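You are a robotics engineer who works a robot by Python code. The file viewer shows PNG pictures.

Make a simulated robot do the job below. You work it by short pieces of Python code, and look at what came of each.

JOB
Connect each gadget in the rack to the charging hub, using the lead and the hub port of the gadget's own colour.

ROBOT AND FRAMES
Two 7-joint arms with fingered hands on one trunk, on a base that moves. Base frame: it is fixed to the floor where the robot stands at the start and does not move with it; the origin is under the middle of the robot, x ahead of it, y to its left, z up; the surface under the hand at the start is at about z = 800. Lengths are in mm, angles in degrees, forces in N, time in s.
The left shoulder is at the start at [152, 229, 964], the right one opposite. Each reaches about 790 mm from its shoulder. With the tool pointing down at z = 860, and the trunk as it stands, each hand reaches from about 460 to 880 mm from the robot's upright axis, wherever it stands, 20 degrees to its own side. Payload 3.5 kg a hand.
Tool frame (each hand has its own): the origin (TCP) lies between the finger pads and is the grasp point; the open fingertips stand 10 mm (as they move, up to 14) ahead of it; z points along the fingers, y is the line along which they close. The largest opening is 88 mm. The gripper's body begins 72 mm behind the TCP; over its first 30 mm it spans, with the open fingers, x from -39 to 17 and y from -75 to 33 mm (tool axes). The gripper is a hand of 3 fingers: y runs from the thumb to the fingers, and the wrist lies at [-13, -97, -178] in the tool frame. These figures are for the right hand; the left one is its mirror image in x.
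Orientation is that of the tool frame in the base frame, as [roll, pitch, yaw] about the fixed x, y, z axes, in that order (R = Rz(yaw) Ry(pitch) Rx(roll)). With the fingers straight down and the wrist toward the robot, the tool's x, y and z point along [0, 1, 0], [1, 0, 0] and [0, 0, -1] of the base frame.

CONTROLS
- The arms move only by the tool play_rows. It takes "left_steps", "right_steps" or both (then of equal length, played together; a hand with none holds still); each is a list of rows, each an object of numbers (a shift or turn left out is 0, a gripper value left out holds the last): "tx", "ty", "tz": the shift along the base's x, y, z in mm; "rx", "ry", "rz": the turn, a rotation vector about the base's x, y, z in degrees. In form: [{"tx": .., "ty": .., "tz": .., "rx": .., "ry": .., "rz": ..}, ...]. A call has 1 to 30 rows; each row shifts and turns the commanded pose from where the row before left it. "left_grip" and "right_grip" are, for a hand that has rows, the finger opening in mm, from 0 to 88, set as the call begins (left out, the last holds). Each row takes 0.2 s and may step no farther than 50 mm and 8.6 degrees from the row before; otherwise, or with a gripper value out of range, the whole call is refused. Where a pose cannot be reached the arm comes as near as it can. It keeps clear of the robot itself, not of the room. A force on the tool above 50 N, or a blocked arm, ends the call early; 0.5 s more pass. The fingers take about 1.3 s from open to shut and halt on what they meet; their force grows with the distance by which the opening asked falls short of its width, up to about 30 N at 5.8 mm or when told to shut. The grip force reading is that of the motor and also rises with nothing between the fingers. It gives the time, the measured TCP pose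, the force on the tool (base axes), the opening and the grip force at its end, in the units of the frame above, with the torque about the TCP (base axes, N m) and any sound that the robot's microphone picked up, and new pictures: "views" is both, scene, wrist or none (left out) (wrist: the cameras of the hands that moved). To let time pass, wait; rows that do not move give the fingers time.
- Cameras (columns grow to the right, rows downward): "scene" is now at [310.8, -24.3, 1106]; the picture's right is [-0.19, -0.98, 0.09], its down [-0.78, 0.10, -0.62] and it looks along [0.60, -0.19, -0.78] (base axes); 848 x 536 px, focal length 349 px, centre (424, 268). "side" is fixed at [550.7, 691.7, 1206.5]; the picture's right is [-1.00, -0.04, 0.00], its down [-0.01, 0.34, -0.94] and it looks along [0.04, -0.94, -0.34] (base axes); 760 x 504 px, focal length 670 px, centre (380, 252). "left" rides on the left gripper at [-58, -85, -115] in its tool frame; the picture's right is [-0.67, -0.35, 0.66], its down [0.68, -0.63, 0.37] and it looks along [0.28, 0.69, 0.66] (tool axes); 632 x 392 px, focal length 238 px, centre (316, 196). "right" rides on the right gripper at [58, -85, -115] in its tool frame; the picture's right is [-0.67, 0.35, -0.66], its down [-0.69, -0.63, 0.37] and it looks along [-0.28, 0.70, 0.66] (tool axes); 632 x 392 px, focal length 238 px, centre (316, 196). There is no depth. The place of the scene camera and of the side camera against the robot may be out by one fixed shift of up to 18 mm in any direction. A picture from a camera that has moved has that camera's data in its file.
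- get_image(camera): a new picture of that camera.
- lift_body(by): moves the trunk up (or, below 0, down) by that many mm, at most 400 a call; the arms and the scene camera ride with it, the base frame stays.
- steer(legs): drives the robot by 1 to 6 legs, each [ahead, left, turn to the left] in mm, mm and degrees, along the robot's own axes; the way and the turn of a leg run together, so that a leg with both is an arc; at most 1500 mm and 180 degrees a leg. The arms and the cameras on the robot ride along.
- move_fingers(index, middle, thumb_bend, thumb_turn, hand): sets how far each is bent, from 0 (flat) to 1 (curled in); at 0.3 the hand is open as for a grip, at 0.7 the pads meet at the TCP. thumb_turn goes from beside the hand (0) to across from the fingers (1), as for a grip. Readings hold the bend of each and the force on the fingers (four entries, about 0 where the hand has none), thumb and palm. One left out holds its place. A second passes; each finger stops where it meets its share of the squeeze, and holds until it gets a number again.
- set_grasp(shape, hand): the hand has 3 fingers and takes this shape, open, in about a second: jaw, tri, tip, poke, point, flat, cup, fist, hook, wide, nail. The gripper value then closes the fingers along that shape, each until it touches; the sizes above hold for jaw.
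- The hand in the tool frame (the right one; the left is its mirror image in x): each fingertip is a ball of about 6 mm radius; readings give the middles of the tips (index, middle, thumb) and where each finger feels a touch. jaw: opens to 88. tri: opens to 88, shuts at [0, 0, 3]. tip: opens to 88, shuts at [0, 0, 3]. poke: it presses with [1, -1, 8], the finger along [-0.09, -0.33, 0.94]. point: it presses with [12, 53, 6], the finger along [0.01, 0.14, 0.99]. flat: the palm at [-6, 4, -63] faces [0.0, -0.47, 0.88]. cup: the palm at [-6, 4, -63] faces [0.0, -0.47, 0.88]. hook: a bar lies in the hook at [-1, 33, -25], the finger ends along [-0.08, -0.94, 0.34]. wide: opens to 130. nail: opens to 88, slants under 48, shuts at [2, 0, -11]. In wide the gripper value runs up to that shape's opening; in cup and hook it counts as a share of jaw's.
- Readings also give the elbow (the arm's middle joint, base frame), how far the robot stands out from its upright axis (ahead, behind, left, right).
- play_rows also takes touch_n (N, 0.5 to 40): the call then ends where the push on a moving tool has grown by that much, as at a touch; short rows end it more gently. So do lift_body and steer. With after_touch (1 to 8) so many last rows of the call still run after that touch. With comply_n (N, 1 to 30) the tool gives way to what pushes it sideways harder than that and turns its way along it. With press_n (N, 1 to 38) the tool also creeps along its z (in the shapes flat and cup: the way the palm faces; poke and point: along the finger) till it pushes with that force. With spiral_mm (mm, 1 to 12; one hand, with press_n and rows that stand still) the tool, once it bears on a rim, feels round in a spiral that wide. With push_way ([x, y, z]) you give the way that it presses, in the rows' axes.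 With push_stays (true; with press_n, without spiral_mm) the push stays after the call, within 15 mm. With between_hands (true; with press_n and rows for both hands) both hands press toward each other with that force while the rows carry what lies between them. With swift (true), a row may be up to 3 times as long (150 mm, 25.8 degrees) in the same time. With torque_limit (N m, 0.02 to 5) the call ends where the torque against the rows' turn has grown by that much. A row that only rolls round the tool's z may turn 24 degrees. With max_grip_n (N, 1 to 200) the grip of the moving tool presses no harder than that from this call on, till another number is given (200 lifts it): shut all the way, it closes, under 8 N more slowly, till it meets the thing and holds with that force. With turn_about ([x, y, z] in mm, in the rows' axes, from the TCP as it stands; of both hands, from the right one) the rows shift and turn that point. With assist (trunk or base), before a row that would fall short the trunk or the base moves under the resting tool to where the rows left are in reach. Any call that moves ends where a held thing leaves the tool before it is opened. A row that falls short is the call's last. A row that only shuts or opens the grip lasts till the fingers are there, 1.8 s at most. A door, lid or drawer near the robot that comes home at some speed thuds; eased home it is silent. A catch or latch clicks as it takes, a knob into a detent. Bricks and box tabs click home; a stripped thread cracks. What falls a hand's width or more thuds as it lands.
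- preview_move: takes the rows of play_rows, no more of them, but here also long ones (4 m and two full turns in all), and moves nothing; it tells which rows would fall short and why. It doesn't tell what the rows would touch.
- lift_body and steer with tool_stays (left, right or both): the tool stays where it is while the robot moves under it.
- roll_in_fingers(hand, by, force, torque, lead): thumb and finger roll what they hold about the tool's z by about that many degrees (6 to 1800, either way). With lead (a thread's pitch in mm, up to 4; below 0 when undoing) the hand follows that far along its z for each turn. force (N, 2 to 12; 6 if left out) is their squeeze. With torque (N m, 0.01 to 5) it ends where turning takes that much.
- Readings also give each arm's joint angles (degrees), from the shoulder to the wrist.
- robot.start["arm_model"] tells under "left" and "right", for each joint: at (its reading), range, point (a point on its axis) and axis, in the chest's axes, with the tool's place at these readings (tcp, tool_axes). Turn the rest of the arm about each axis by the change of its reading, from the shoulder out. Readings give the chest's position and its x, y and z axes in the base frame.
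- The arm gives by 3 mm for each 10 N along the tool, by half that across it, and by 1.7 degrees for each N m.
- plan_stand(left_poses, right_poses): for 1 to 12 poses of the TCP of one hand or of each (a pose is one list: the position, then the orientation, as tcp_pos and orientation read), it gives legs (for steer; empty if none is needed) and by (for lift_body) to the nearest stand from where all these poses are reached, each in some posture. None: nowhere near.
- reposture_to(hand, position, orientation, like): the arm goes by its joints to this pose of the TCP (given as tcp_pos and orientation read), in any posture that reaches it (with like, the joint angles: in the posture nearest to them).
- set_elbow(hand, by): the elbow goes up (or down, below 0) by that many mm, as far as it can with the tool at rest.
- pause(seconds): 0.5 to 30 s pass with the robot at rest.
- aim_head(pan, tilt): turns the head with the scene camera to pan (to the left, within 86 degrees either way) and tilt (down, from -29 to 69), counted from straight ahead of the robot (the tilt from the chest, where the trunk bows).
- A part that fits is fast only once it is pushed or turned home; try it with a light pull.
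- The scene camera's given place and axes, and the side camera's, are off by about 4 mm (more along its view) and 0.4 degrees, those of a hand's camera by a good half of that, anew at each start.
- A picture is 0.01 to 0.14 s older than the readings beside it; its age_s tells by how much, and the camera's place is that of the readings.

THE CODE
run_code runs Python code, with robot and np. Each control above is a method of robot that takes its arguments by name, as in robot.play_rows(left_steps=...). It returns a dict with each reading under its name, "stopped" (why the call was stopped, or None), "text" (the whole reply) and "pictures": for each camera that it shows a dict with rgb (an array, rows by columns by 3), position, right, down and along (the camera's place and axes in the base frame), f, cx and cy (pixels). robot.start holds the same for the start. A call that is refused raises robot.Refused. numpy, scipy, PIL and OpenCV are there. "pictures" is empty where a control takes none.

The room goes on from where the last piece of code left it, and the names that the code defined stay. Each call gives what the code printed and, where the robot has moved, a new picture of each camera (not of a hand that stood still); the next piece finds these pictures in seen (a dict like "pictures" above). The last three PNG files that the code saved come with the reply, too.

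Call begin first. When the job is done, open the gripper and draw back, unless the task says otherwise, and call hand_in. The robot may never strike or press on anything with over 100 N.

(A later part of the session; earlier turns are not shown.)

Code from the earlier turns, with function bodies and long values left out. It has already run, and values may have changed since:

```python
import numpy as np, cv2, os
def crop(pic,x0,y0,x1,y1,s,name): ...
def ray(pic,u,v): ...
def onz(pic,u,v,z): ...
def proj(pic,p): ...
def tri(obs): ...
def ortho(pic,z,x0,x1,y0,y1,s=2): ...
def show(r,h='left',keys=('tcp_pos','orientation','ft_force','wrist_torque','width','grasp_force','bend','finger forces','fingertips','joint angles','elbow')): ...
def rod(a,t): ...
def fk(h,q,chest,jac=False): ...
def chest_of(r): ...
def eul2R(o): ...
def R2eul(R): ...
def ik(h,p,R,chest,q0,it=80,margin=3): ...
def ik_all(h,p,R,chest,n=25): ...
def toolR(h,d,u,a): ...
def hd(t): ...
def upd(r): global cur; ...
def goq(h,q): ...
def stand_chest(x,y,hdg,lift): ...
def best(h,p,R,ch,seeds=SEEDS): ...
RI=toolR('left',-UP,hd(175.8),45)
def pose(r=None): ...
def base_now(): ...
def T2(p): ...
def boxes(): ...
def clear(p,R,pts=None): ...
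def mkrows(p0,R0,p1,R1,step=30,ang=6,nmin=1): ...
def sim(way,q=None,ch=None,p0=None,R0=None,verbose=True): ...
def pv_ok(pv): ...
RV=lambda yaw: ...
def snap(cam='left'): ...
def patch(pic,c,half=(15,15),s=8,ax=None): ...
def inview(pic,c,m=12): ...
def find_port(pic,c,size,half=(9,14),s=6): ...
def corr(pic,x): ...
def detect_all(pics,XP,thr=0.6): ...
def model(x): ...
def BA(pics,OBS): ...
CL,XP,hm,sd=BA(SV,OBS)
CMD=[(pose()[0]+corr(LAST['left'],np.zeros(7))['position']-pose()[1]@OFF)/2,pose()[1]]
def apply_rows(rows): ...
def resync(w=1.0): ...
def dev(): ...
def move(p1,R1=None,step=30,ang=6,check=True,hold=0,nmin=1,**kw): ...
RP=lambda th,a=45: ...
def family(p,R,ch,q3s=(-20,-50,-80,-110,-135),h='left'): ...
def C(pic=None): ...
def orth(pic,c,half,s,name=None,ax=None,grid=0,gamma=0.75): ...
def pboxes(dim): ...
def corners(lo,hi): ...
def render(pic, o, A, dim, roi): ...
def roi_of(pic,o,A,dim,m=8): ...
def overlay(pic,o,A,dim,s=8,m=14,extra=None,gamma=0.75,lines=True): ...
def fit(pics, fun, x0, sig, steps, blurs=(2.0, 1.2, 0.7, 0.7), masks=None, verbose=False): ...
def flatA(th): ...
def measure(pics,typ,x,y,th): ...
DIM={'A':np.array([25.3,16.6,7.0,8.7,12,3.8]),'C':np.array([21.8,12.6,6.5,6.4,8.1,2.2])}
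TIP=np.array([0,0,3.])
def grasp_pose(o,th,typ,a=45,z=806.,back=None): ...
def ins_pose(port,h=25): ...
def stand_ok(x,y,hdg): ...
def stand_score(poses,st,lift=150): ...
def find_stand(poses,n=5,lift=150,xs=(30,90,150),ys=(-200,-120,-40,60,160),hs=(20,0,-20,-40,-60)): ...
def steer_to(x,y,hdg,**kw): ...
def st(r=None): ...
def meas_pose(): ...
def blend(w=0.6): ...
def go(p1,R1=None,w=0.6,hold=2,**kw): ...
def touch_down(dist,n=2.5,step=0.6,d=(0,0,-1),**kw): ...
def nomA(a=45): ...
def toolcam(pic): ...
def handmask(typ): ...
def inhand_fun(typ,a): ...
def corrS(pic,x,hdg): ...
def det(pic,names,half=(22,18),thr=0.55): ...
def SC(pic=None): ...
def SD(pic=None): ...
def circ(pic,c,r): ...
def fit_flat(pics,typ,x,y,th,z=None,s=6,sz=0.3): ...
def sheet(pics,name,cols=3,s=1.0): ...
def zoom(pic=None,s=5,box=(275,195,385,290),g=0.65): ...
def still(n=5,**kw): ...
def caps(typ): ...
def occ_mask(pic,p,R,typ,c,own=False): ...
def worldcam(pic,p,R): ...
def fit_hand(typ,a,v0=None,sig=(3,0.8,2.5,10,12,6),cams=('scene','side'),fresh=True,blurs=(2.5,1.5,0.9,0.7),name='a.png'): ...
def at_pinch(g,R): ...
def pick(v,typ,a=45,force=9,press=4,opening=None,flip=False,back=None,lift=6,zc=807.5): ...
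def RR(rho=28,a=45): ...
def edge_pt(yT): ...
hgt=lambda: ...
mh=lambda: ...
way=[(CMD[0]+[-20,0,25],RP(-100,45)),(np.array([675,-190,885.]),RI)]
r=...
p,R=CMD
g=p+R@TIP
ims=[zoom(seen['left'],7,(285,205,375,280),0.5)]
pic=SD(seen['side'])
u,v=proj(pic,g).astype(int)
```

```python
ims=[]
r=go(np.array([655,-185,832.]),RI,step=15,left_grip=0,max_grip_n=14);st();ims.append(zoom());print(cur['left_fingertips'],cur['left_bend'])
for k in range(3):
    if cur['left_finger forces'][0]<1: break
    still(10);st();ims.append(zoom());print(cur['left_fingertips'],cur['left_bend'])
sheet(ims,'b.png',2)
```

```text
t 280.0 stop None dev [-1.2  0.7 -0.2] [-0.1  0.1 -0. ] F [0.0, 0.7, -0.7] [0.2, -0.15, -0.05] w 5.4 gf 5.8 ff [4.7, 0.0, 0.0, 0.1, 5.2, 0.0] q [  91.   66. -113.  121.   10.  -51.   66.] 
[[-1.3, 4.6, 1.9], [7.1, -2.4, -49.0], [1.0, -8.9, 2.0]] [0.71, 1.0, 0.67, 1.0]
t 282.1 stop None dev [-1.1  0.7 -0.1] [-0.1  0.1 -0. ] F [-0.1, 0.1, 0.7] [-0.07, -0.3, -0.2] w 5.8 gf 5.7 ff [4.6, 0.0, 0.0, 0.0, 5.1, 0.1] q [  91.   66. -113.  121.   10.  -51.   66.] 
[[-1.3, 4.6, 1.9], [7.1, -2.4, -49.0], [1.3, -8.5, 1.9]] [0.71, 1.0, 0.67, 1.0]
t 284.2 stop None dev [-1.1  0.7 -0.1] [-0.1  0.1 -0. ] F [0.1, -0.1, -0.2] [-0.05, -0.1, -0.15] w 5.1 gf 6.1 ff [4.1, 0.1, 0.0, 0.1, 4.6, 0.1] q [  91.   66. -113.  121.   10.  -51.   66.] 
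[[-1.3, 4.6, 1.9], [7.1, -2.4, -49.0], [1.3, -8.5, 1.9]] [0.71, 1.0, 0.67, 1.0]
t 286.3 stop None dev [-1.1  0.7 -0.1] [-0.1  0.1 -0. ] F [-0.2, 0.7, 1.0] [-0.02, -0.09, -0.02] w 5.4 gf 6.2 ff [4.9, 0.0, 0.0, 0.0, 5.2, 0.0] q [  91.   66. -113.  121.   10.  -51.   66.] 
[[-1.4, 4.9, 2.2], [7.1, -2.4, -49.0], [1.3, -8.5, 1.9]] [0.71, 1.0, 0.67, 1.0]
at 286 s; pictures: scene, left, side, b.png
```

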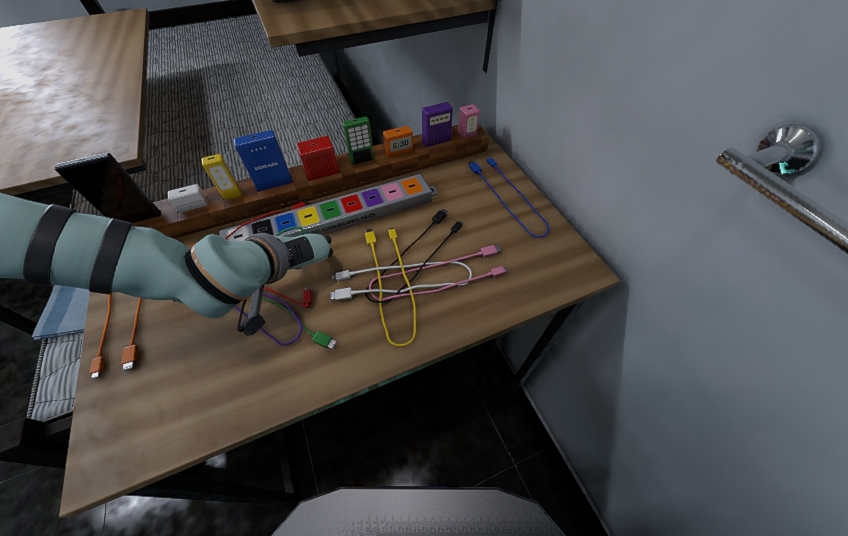

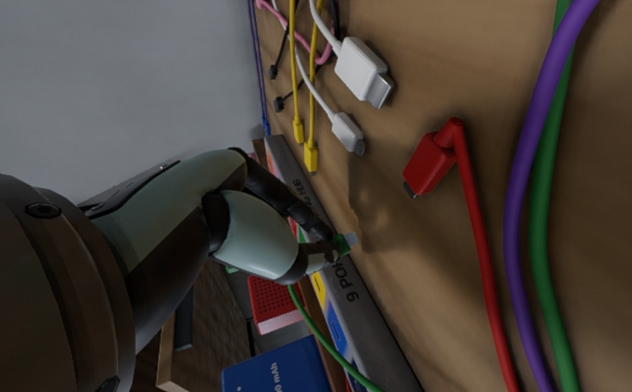

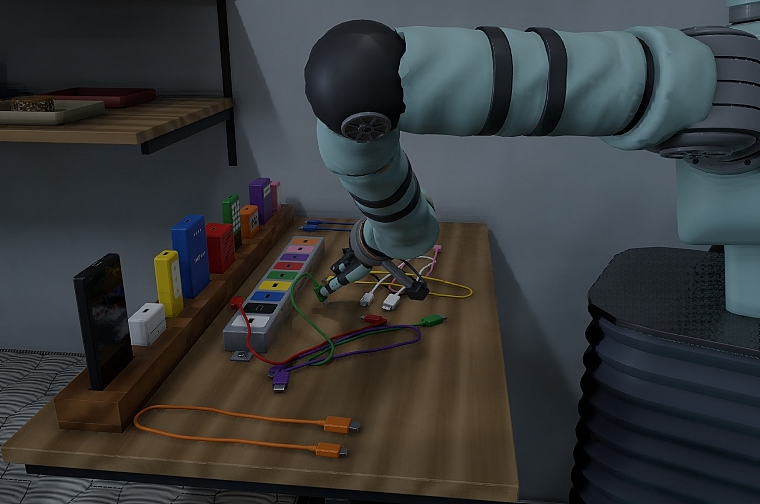

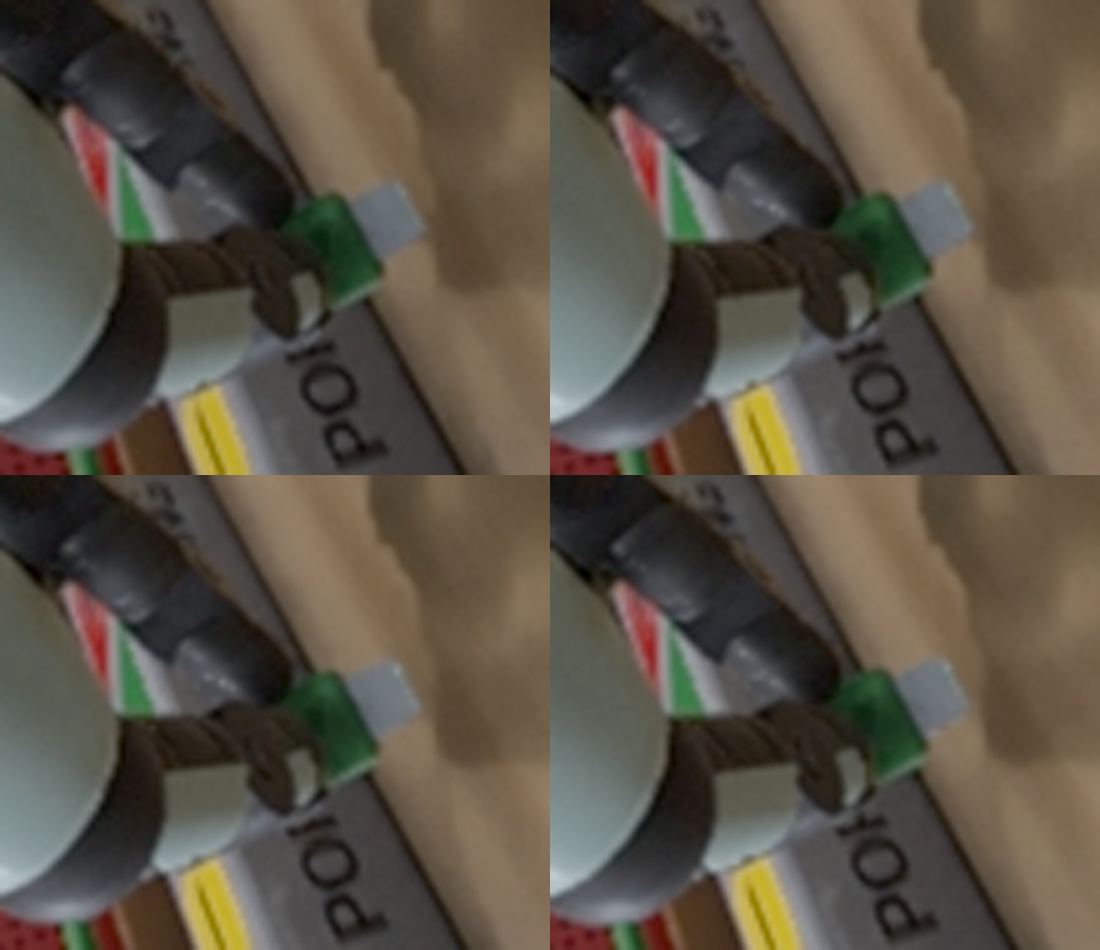

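```python
def zoom_at(pic,g,half=40,s=7,gm=0.5):
    u,v=proj(pic,g).astype(int);Hh,Ww=pic['rgb'].shape[:2]
    u=int(np.clip(u,half,Ww-half));v=int(np.clip(v,half,Hh-half))
    return zoom(pic,s,(u-half,v-half,u+half,v+half),gm)
p,R=CMD;g=p+R@TIP
ims=[zoom(seen['left'],7,(290,200,370,280),0.5),zoom_at(SD(seen['side']),g,28,10)]
sheet(ims,'a.png',2);print(cur.get('left_touch'))
```

```text
[[-0.5, 1.6, 3.9], None, [1.0, -9.8, 8.6]]
at 286 s; pictures: a.png
```

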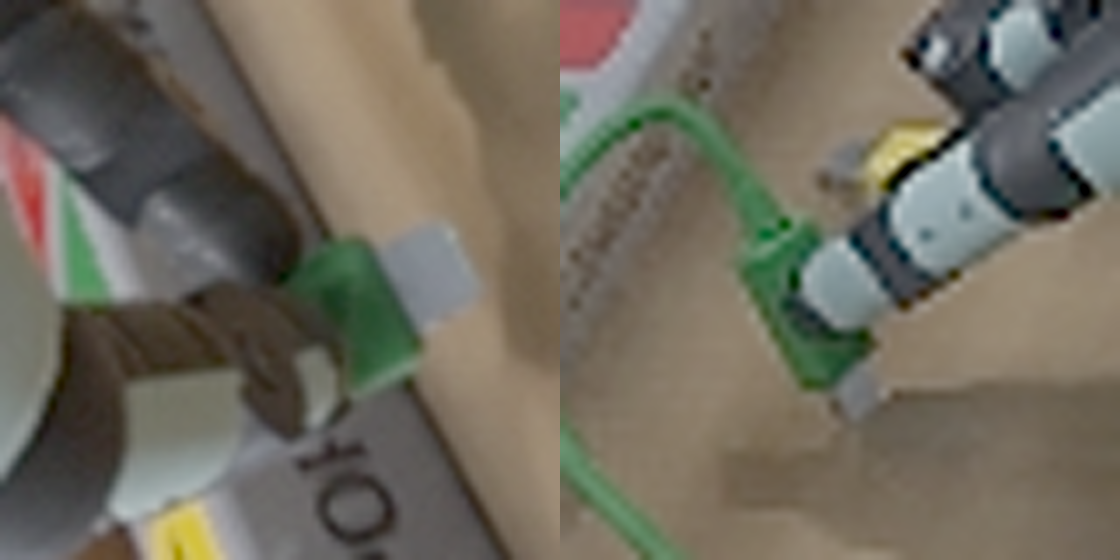

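```python
way=[at_pinch([650,-185,826],RP(-150,0)),at_pinch([645,-185,818],RP(-120,35))]
print(sim(way))
for w_ in way:
    r=go(*w_,step=10,ang=5);st()
    if r['stopped']: break
ims=[zoom()]
if not r['stopped']:
    touch_down(8,n=1.5,step=0.7);st();ims.append(zoom())
still(6,left_grip=26);ims.append(zoom())
go(CMD[0]+[-10,10,45],step=10);go(*at_pinch([650,-130,900],RP(-130,0)));A1=C()
sheet(ims,'b.png',3)
orth(A1,[620,-110,804],(170,190),4,'a.png',grid=50)
```

```text
   [ 650. -185.  829.] q [ 102.   65. -117.  109.   54.  -27.   73.] err 0.1 elb [ 576.  126. 1187.] (26.0, 'hub', 'h12')
   [ 645.9 -183.5  820.5] q [ 71.  73. -89. 108.  40. -19. 105.] err 0.1 elb [ 557.  202. 1104.] (7.2, 'hub', 'h8')
(array([ 71.4,  73.1, -88.6, 108.4,  40.3, -19.3, 105.4]), np.float64(0.05134211878004012), (7.2, 'hub', 'h8'))
t 289.3 stop None dev [ 1.3 -0.2 -0.3] [0.1 0.  0.1] F [-0.5, -0.2, -0.2] [-0.05, 0.13, 0.0] w 5.4 gf 6.3 ff [4.7, 0.0, 0.0, 0.1, 5.2, 0.0] q [ 102.   65. -118.  109.   53.  -27.   74.] 
t 292.4 stop None dev [ 0.6  0.4 -0.8] [ 0.1 -0.2 -0.1] F [-0.1, -1.2, 0.0] [0.13, -0.4, -0.2] w 5.4 gf 6.7 ff [4.8, 0.1, 0.0, 0.0, 5.2, 0.1] q [ 70.  73. -87. 109.  40. -20. 106.] 
t 294.5 stop stopped in row 8 (left hand): the force on the tool changed by as much as was asked; the commanded pose now lies on the row's line, as far along as the tool got dev [-0.8 -1.   0.1] [ 0.1 -0.2 -0.1] F [0.6, -0.4, 0.5]  w 5.5 gf 6.2 ff [4.9, 0.0, 0.1, 0.0, 6.0, 0.1] q [ 70.  73. -87. 109.  39. -20. 105.]
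at 301 s; pictures: scene, left, side, b.png, a.png
```

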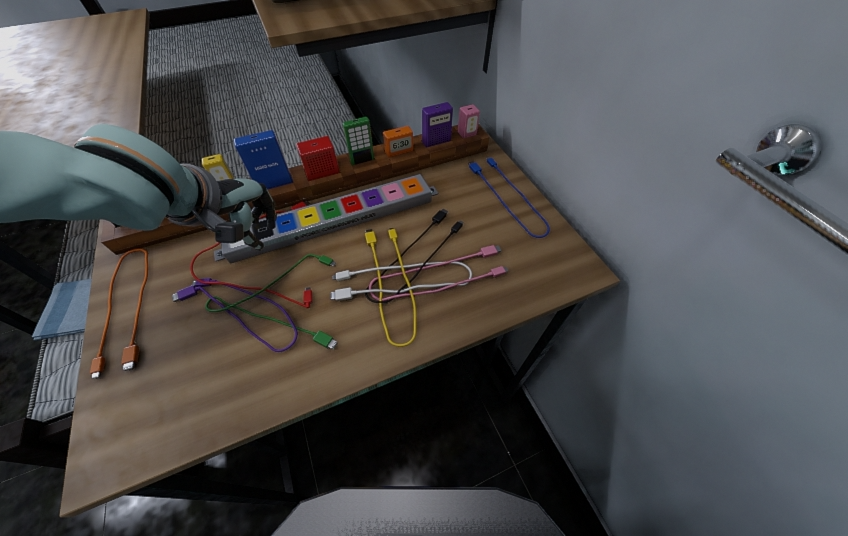

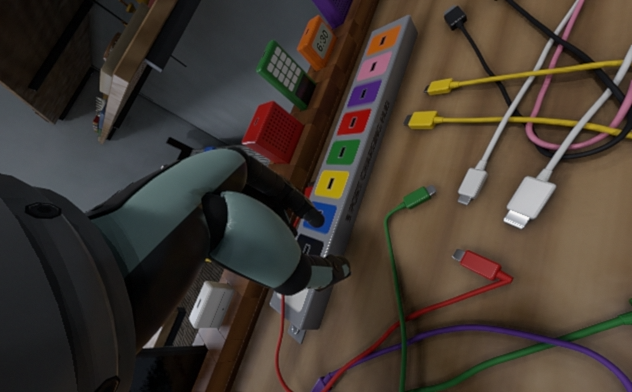

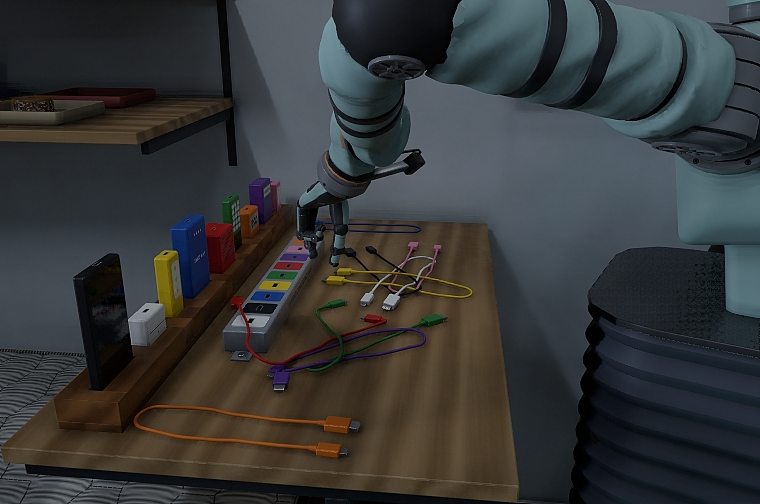

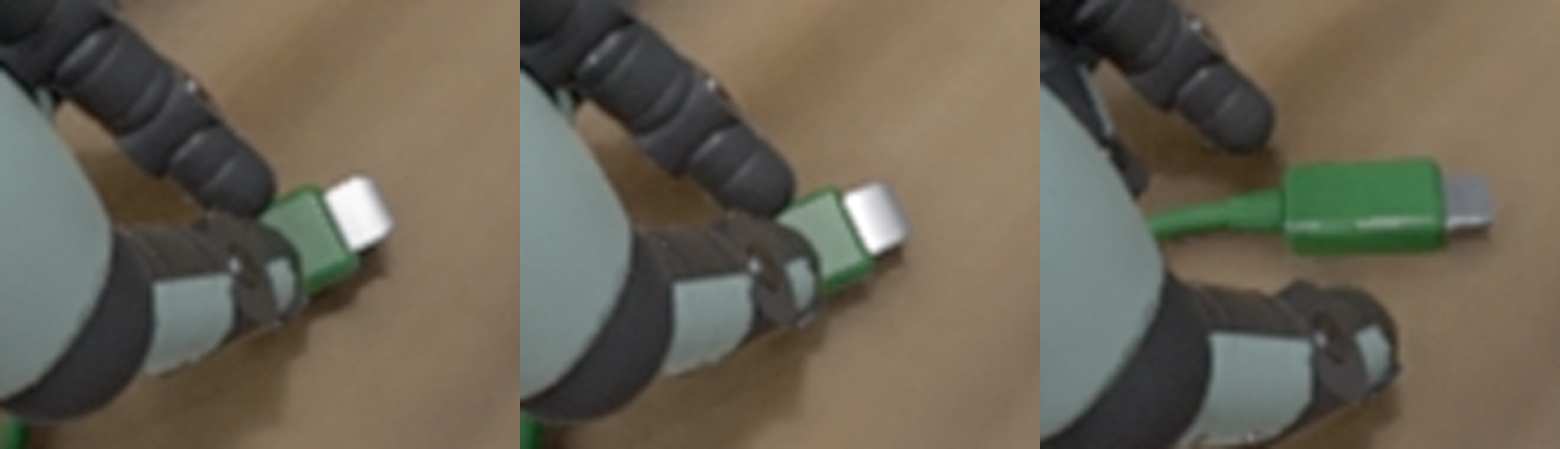

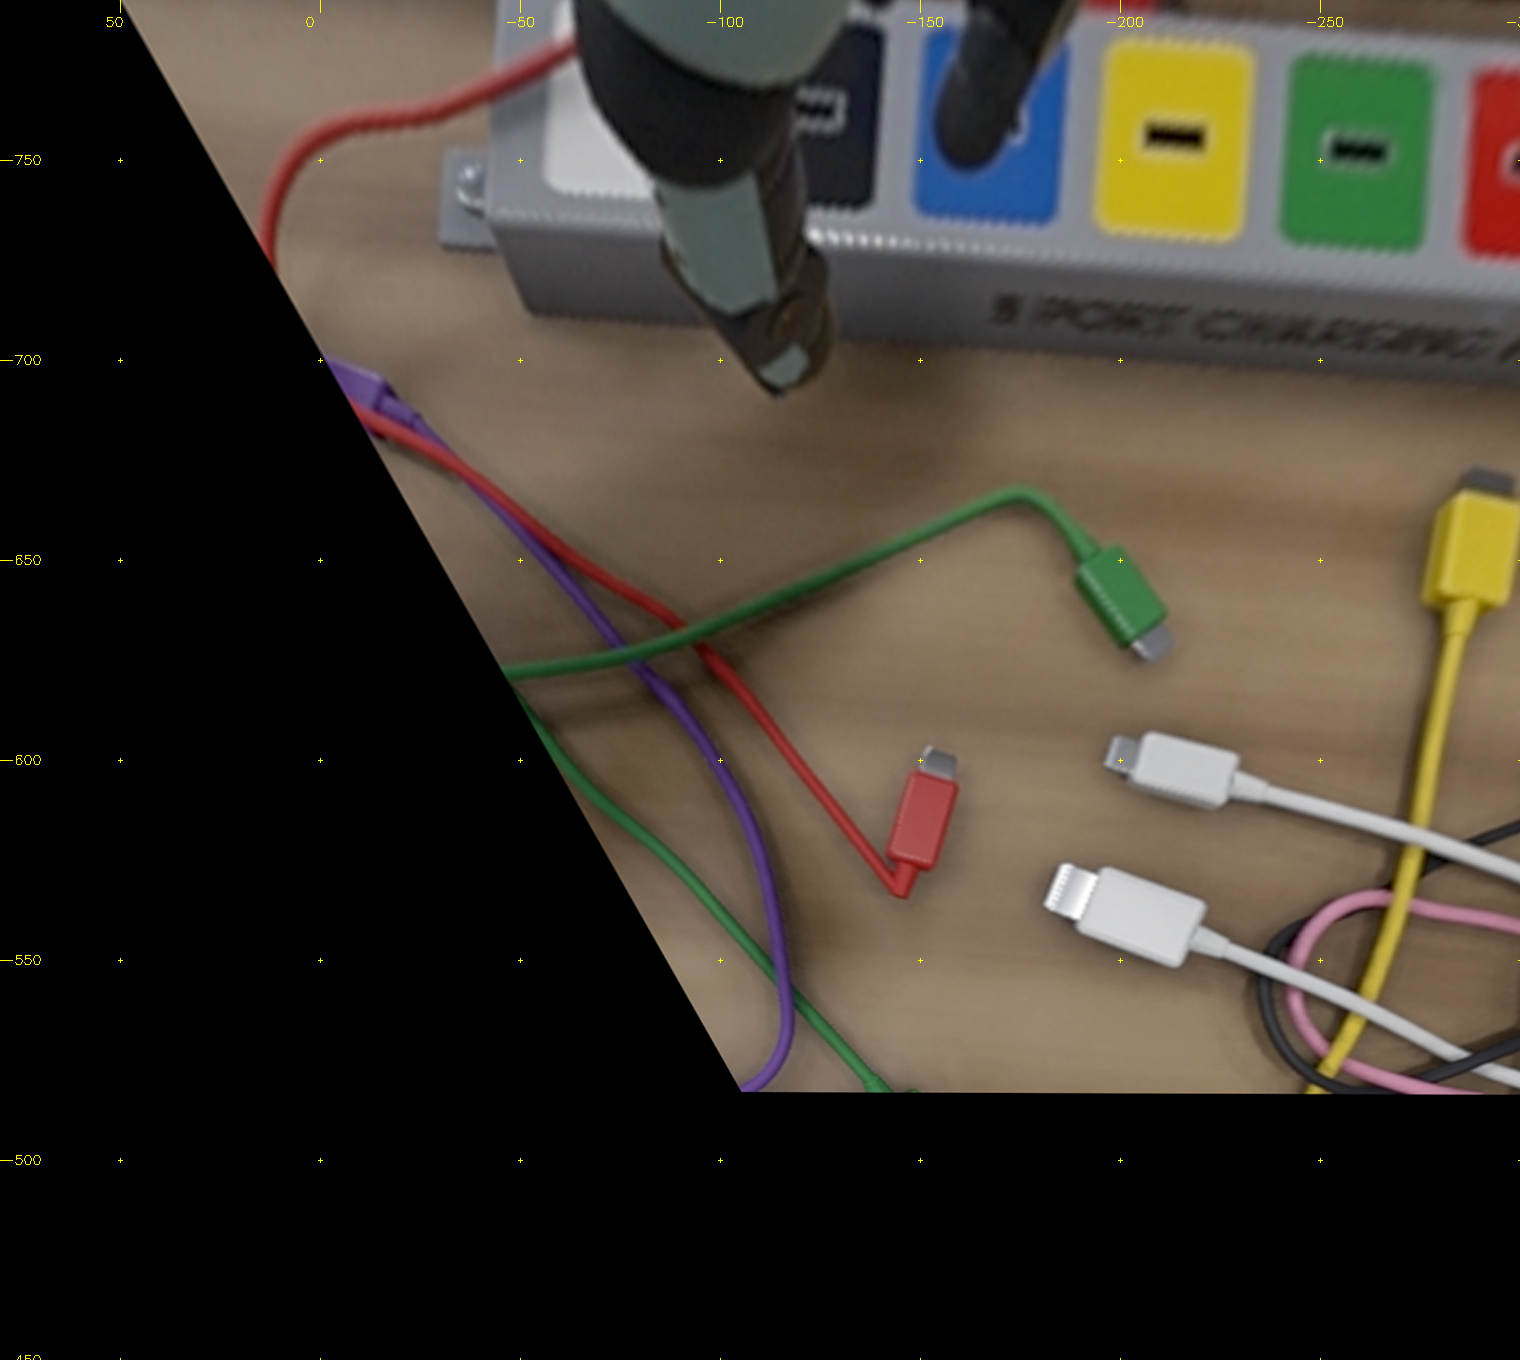

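```python
vC,i2=fit_flat([A1],'C',632,-206,-143);print(vC)
gp=grasp_pose(vC,vC[3],'C',45,z=807.5);print(clear(*gp));print(sim([(gp[0]+[0,0,40],gp[1]),gp]))
go(gp[0]+[0,0,50],gp[1],w=0.7)
pick(vC,'C',force=6,press=5);ims=[zoom()]
print(cur['left_fingertips'])
for w_ in [at_pinch([640,-195,835],RP(-160,10)),at_pinch([645,-190,832],RI)]:
    r=go(*w_,step=10,ang=5);st();ims.append(zoom());print(cur['left_fingertips'])
for k in range(3):
    if cur['left_finger forces'][0]<1: break
    still(25);st();ims.append(zoom());print(cur['left_fingertips'])
sheet(ims,'b.png',3)
```

```text
[ 631.6 -206.5  803.5 -144.5]
(2.1, 'hub', 'h5')
   [ 642.6 -198.7  849.6] q [ 66.  67. -75.  90. 151. -36.  -7.] err 0.3 elb [ 561.  187. 1077.] (27.3, 'hub', 'h9')
   [ 642.6 -198.7  809.6] q [ 61.  63. -73.  85. 151. -36. -12.] err 0.3 elb [ 558.  179. 1049.] (2.1, 'hub', 'h5')
(array([ 61.2,  62.9, -73.4,  84.6, 151.2, -35.6, -11.8]), np.float64(0.27232044335208905), (2.1, 'hub', 'h5'))
down [ 642.9 -199.5  809.3] [0.8, 0.0, 0.0, 0.0, 2.1, 0.1]
t 312.4 stop None dev [ 0.4 -1.6 -0.7] [ 0.1 -0.  -0.1] F [0.4, 0.8, 3.4] [0.49, 1.28, 4.87] w 6.7 gf 5.6 ff [8.5, 0.1, 0.0, 0.0, 10.1, 0.0] q [ 55.  62. -63.  85. 141. -40.  -3.] 
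t 313.5 stop None dev [ 0.3  0.6 -1.6] [ 0.1 -0.1  0. ] F [-0.6, 0.0, -0.2] [-0.13, -0.41, -0.26] w 5.6 gf 3.2 ff [3.4, 0.0, 0.1, 0.0, 3.4, 0.1] q [ 55.  62. -63.  86. 141. -40.  -2.] 
[[-1.3, 12.4, 3.8], [6.5, -3.8, -46.0], [-1.1, -9.9, 3.3]]
t 315.6 stop None dev [ 0.4  1.7 -0.8] [-0.2  0.3  0. ] F [-0.3, -0.3, 0.3] [-0.14, 0.2, -0.21] w 5.5 gf 3.0 ff [3.4, 0.1, 0.1, 0.0, 3.4, 0.1] q [ 75.  68. -80. 102.  98. -38.  19.] 
[[-1.3, 12.4, 3.8], [6.5, -3.8, -46.0], [-1.1, -9.9, 3.3]]
t 318.5 stop None dev [ 0.7  0.5 -0.8] [-0.  -0.1 -0.1] F [0.2, 0.3, 0.7] [0.24, -0.06, -0.13] w 6.3 gf 3.2 ff [3.8, 0.0, 0.0, 0.1, 4.0, 0.0] q [ 63.  66. -77. 122.  23. -56.  37.] 
[[-1.3, 12.4, 3.8], [6.2, -2.7, -45.1], [-1.6, -10.1, 3.0]]
t 323.6 stop None dev [ 0.7  0.5 -0.7] [-0.1  0.1 -0.1] F [-0.3, 1.2, -0.1] [0.06, 0.05, -0.1] w 5.0 gf 3.2 ff [3.7, 0.0, 0.1, 0.0, 3.8, 0.0] q [ 63.  66. -77. 122.  23. -56.  37.] 
[[0.0, 11.2, 4.1], [6.2, -2.7, -45.1], [-0.4, -10.2, 3.0]]
t 328.7 stop None dev [ 0.7  0.5 -0.7] [-0.1  0.1 -0.1] F [-0.1, 0.7, -0.4] [-0.01, 0.04, -0.28] w 4.4 gf 2.8 ff [3.4, 0.0, 0.0, 0.0, 3.5, 0.0] q [ 63.  66. -77. 122.  23. -56.  37.] 
[[-0.2, 11.8, 3.7], [6.2, -2.7, -45.1], [-0.4, -10.2, 3.0]]
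t 333.8 stop None dev [ 0.7  0.5 -0.7] [-0.1  0.1 -0.1] F [-0.1, 0.2, 0.3] [-0.26, 0.09, -0.21] w 4.3 gf 3.4 ff [3.7, 0.0, 0.0, 0.1, 3.9, 0.1] q [ 63.  66. -77. 122.  23. -56.  37.] 
[[-0.9, 11.2, 4.4], [6.2, -2.7, -45.1], [-0.4, -10.2, 3.0]]
at 334 s; pictures: scene, left, side, b.png
```

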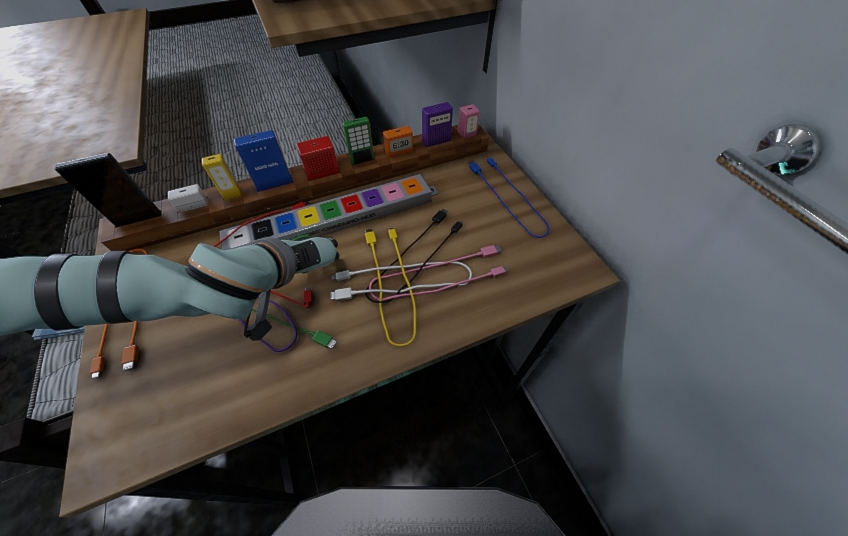

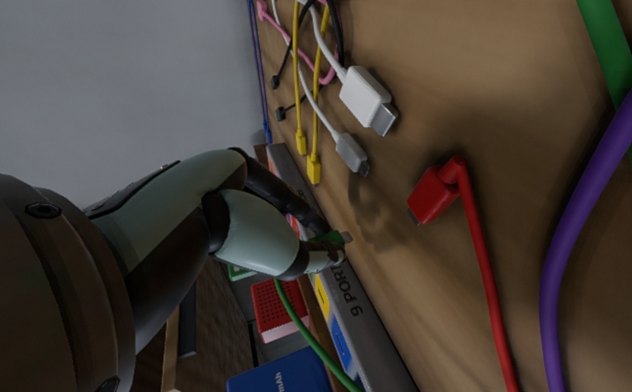

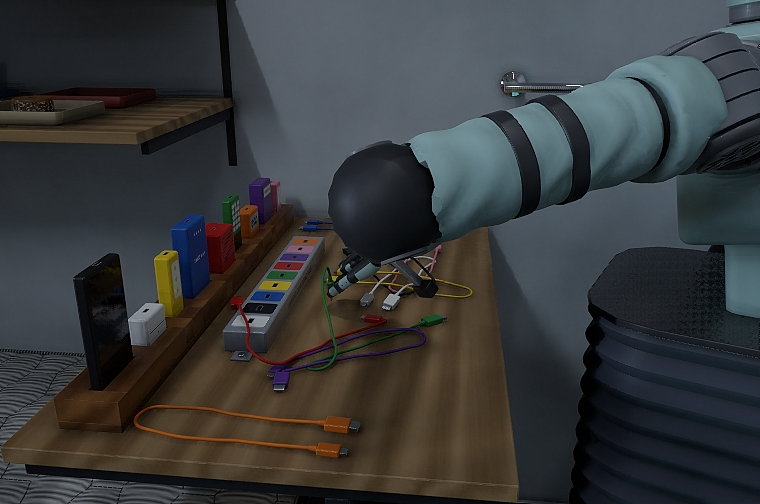

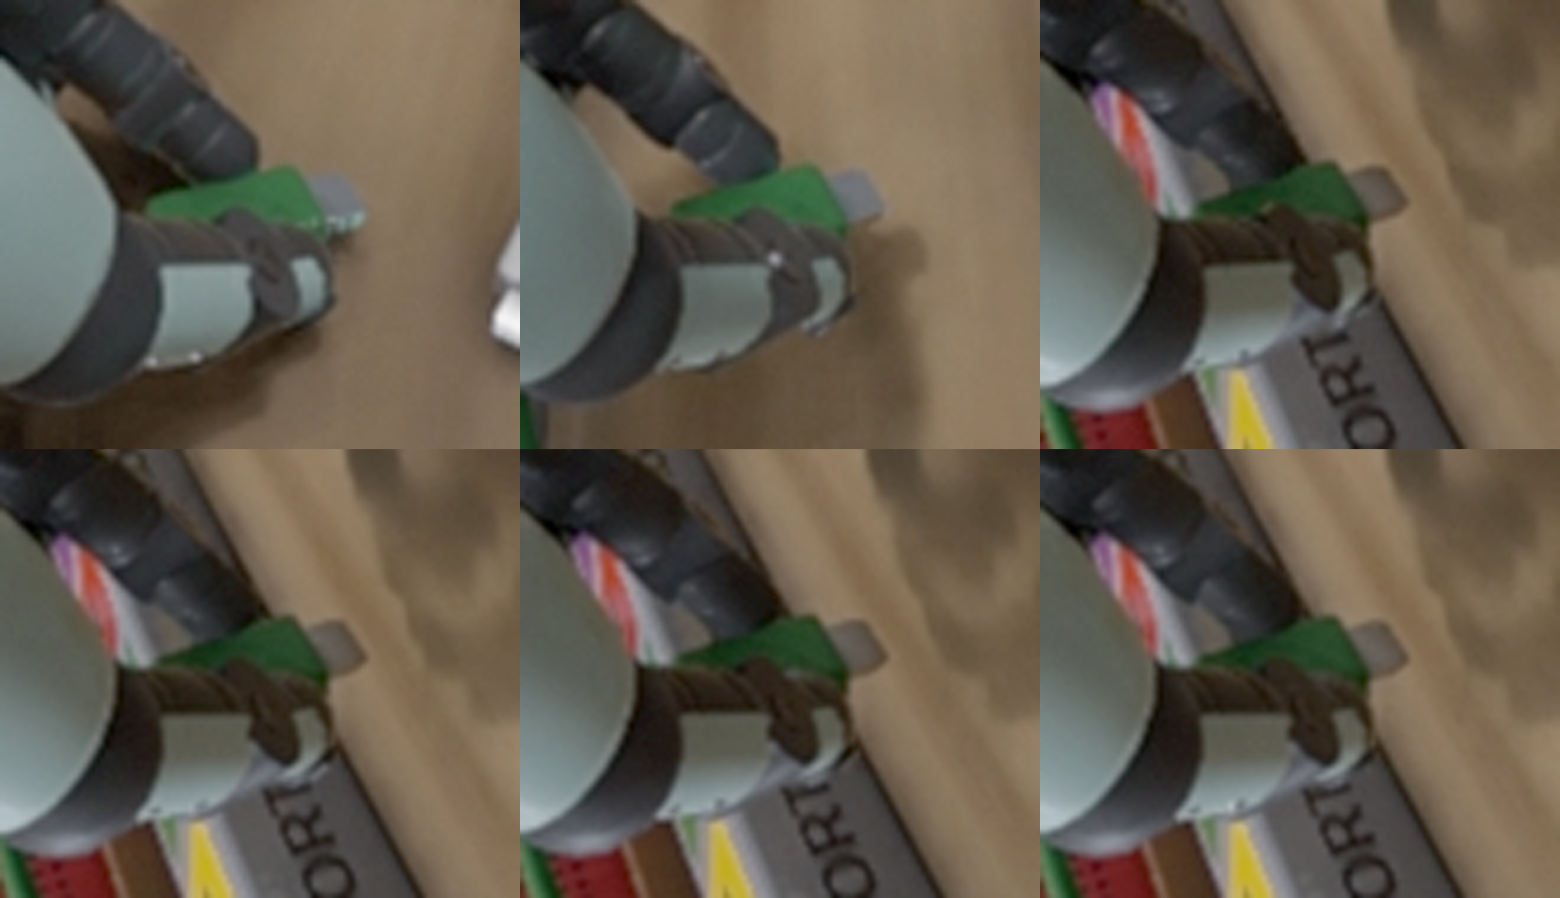

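```python
def putdown(xy,th,a=45,zc=807.5,opening=26,via=True):
    if via: go(*at_pinch([xy[0],xy[1],835],RP(th,10)),step=12,ang=5)
    go(*at_pinch([xy[0],xy[1],zc+6],RP(th,a)),step=10,ang=5)
    touch_down(8,n=1.5,step=0.8)
    still(5,left_grip=opening);go(CMD[0]+[0,0,45],step=12)
putdown([630,-180],-120)
vA=np.array([497.6,-154.5,804,-132.4])
gp=grasp_pose(vA,vA[3],'A',45,z=807.5)
print(find_stand([gp,ins_pose(XP['hgreen'])]))
print(stand_score([gp,ins_pose(XP['hgreen'])],base_now()))
```

```text
[(51, (90, 160, -40)), (45, (150, -120, 0)), (40, (90, -40, -20)), (39, (90, 60, -20)), (37, (90, 60, -40))]
25.949443604538146
at 345 s; pictures: scene, left, side
```

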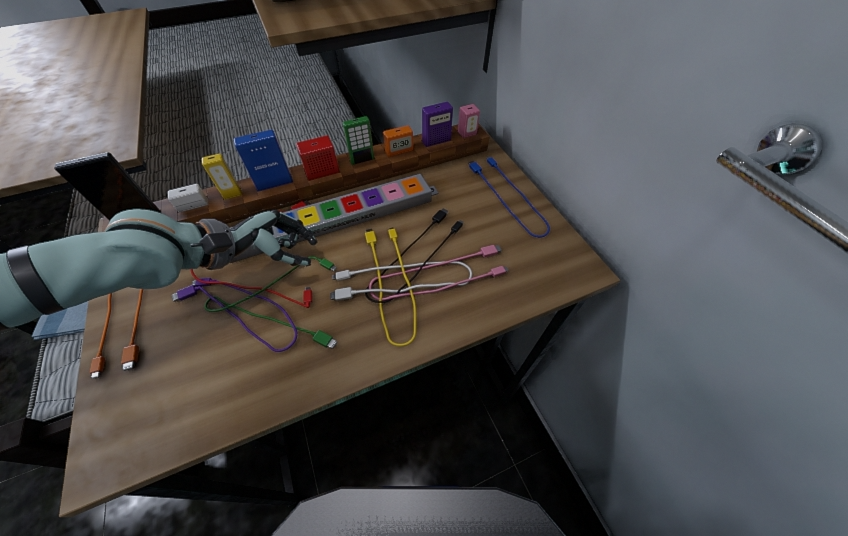

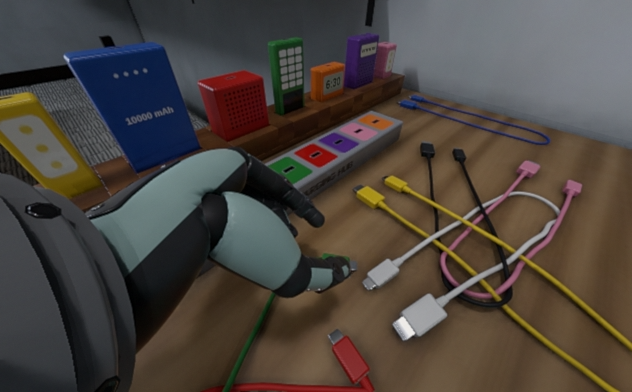

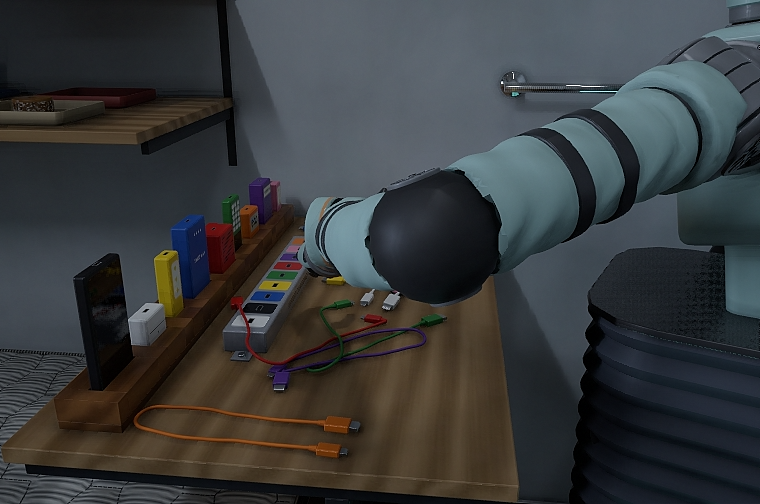

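```python
go(CMD[0]+[0,0,50]);steer_to(90,-20,-20)
def locate(typ,x,y,th,a=45,flip=False):
    R=RP(th+(180 if flip else 0),a);g=np.array([x,y,807.5])-hd(th)*12
    go(*at_pinch(g+R[:,0]*np.array([1,1,0])/max(0.3,np.linalg.norm(R[:2,0]))*32+[0,0,50],R),w=0.8,left_grip=DIM[typ][1]+11)
    v,im=fit_flat([C()],typ,x,y,th);print('plug',v);return v,im
vA,im=locate('A',*vA[[0,1,3]])
pick(vA,'A',force=7,press=4);ims=im+[zoom()]
print(cur['left_fingertips'])
sheet(ims,'b.png',3)
IH=fit_hand('A',45,cams=('scene',),v0=[0,0,-3,0,0,0],sig=(2,0.8,2,5,4,3))
```

```text
steer None [90.5, -16.3, -19.6] [549.0, 265.0, 574.0, 371.0]
plug [ 495.  -157.1  804.  -141.7]
down [ 507.4 -147.5  809.9] [2.7, 0.0, 0.0, 0.0, 3.4, 0.0]
t 359.8 stop None dev [ 1.6  2.3 -0.9] [ 0.  -0.   0.1] F [1.0, 0.1, 2.9] [0.95, 0.24, 3.09] w 10.9 gf 7.1 ff [8.0, 0.0, 0.0, 0.0, 9.3, 0.0] q [ 56.  54. -69. 106.  91. -27.  40.] 
t 360.9 stop None dev [ 0.2  1.6 -1.6] [0.  0.  0.1] F [-0.3, -0.6, 0.0] [0.13, -0.19, -0.36] w 10.3 gf 3.0 ff [3.3, 0.0, 0.1, 0.0, 3.3, 0.0] q [ 57.  54. -68. 107.  91. -28.  42.] 
[[0.2, 13.9, 4.3], [6.9, -2.1, -46.4], [-0.3, -11.8, 2.6]]
in hand d,w,u,roll,pitch,yaw [-0.4  0.7 -2.4  0.   1.   1.9] sd [0.2 0.3 0.4 1.4 1.  0.7] shift [-1.   1.  -0.7] tip [-12.8   1.4  19.8]
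at 361 s; pictures: scene, right, left, side, b.png, a.png
```

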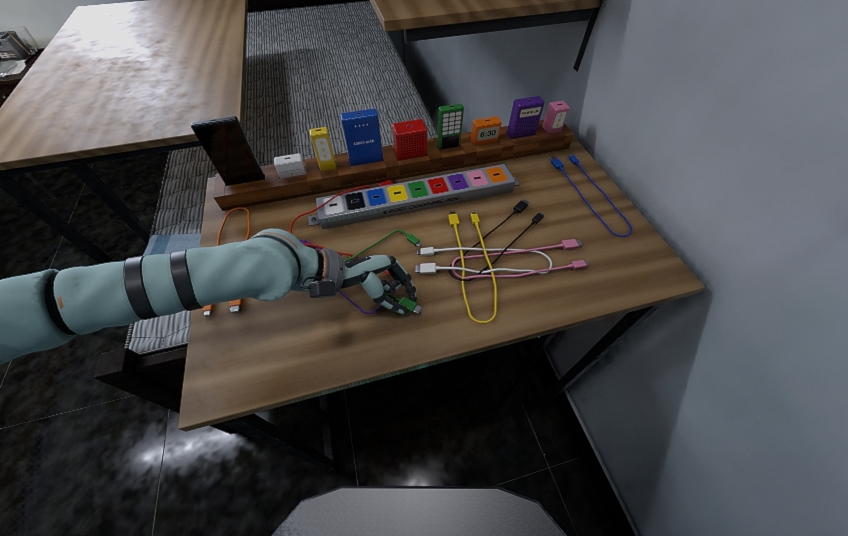

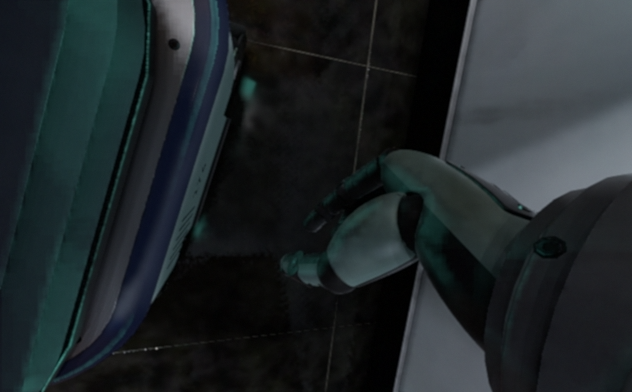

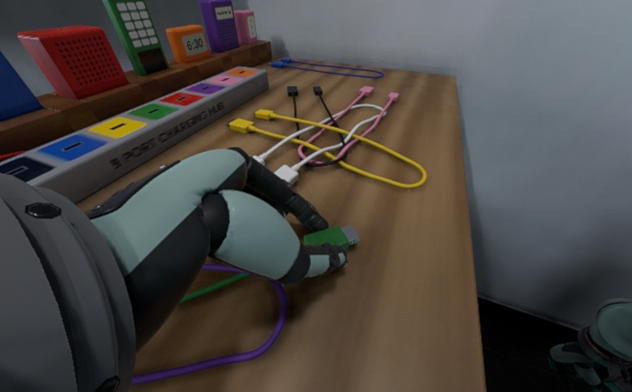

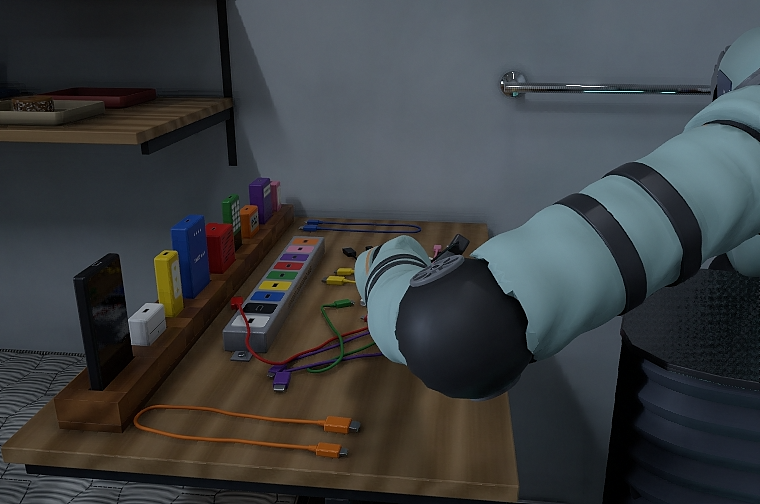

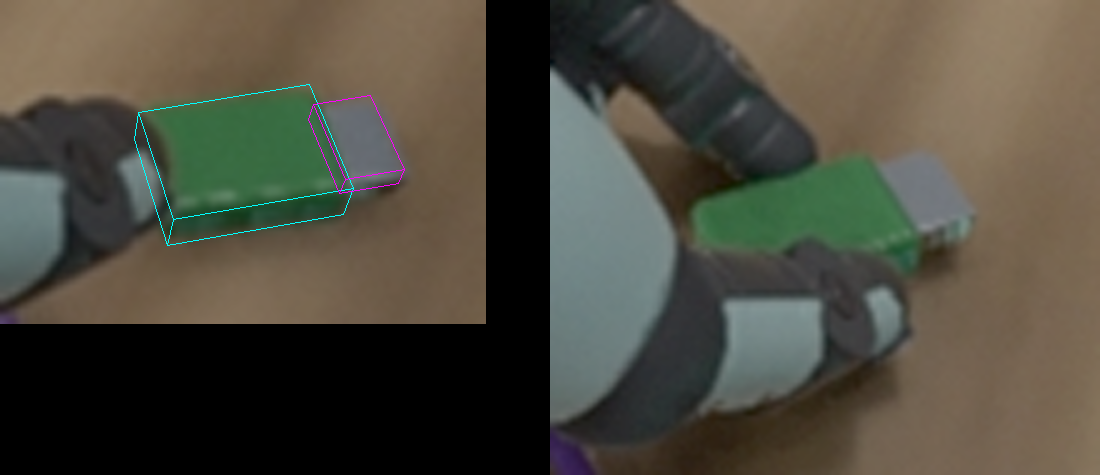

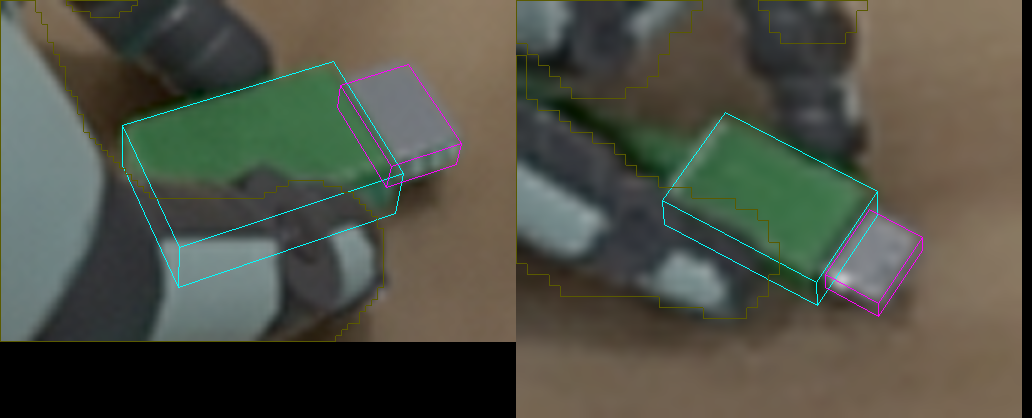

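```python
still(6,left_grip=0,max_grip_n=15);st();ims=[zoom()]
hp=XP['hgreen']
way=[at_pinch([560,-160,840],RP(-150,35)),at_pinch([660,-200,865],RP(-175,0)),at_pinch(hp+[-3,0,32],RI)]
print(sim(way))
for w_ in way:
    r=go(*w_,step=12,ang=5);st();ims.append(zoom());print(cur['left_fingertips'])
    if r['stopped']: break
sheet(ims,'b.png',2)
IH=fit_hand('A',45,cams=('side',),v0=IH['v'],sig=(2,0.8,2,8,6,3))
```

```text
t 362.3 stop None dev [ 0.1  1.5 -1.6] [-0.  -0.  -0.1] F [0.0, -0.4, -1.1] [0.0, 0.13, -0.12] w 10.1 gf 6.6 ff [6.9, 0.0, 0.1, 0.1, 7.0, 0.0] q [ 57.  54. -68. 107.  91. -28.  42.] 
   [ 561.5 -159.1  842.5] q [ 67.  50. -68.  96. 108. -42.  27.] err 0.0 elb [ 526.  250. 1034.] (23.1, 'table', 'h12')
   [ 660. -200.  868.] q [ 81.  37. -68.  73. 106. -59.  -2.] err 0.0 elb [ 544.  158. 1070.] (23.1, 'table', 'h12')
   [ 721.4 -241.7  864.9] q [ 80.  32. -73.  77.  46. -43.   6.] err 0.0 elb [ 537.  136. 1049.] (23.1, 'table', 'h12')
(array([ 79.6,  32.1, -73.4,  76.7,  46.3, -43.3,   5.5]), np.float64(0.01696966649432516), (23.1, 'table', 'h12'))
t 364.0 stop None dev [ 0.7 -0.6 -0.1] [0.  0.1 0.1] F [-0.5, 0.0, -0.8] [-0.12, 0.26, -0.76] w 10.1 gf 6.3 ff [6.9, 0.1, 0.1, 0.0, 6.9, 0.0] q [ 66.  51. -67.  97. 107. -42.  28.] 
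[[0.2, 13.4, 3.6], [7.5, -2.6, -49.5], [-0.3, -11.8, 2.6]]
t 366.5 stop None dev [ 0.1 -1.   0.1] [ 0.1 -0.1 -0.1] F [-0.6, -0.5, -0.1] [0.31, 0.15, -0.37] w 10.2 gf 7.3 ff [7.0, 0.0, 0.1, 0.0, 6.9, 0.0] q [ 81.  38. -67.  74. 105. -60.  -1.] 
[[-1.0, 13.2, 3.6], [7.5, -2.6, -49.5], [-0.3, -11.8, 2.6]]
t 369.1 stop None dev [-0.3  0.9 -0.5] [ 0.1  0.1 -0.1] F [-0.2, 0.5, -0.3] [0.08, 0.52, 0.0] w 10.3 gf 6.6 ff [6.6, 0.1, 0.0, 0.0, 6.8, 0.0] q [ 78.  33. -72.  78.  46. -45.   5.] 
[[-1.0, 12.1, 3.7], [7.5, -2.6, -49.5], [-3.5, -12.3, 2.3]]
in hand d,w,u,roll,pitch,yaw [ 1.   1.5 -3.  -6.1 -8.2  4.7] sd [0.2 0.3 0.4 1.2 0.6 0.6] shift [ 0.   0.2 -0.7] tip [-15.5   3.4  18.7]
at 370 s; pictures: scene, left, side, b.png, a.png
```

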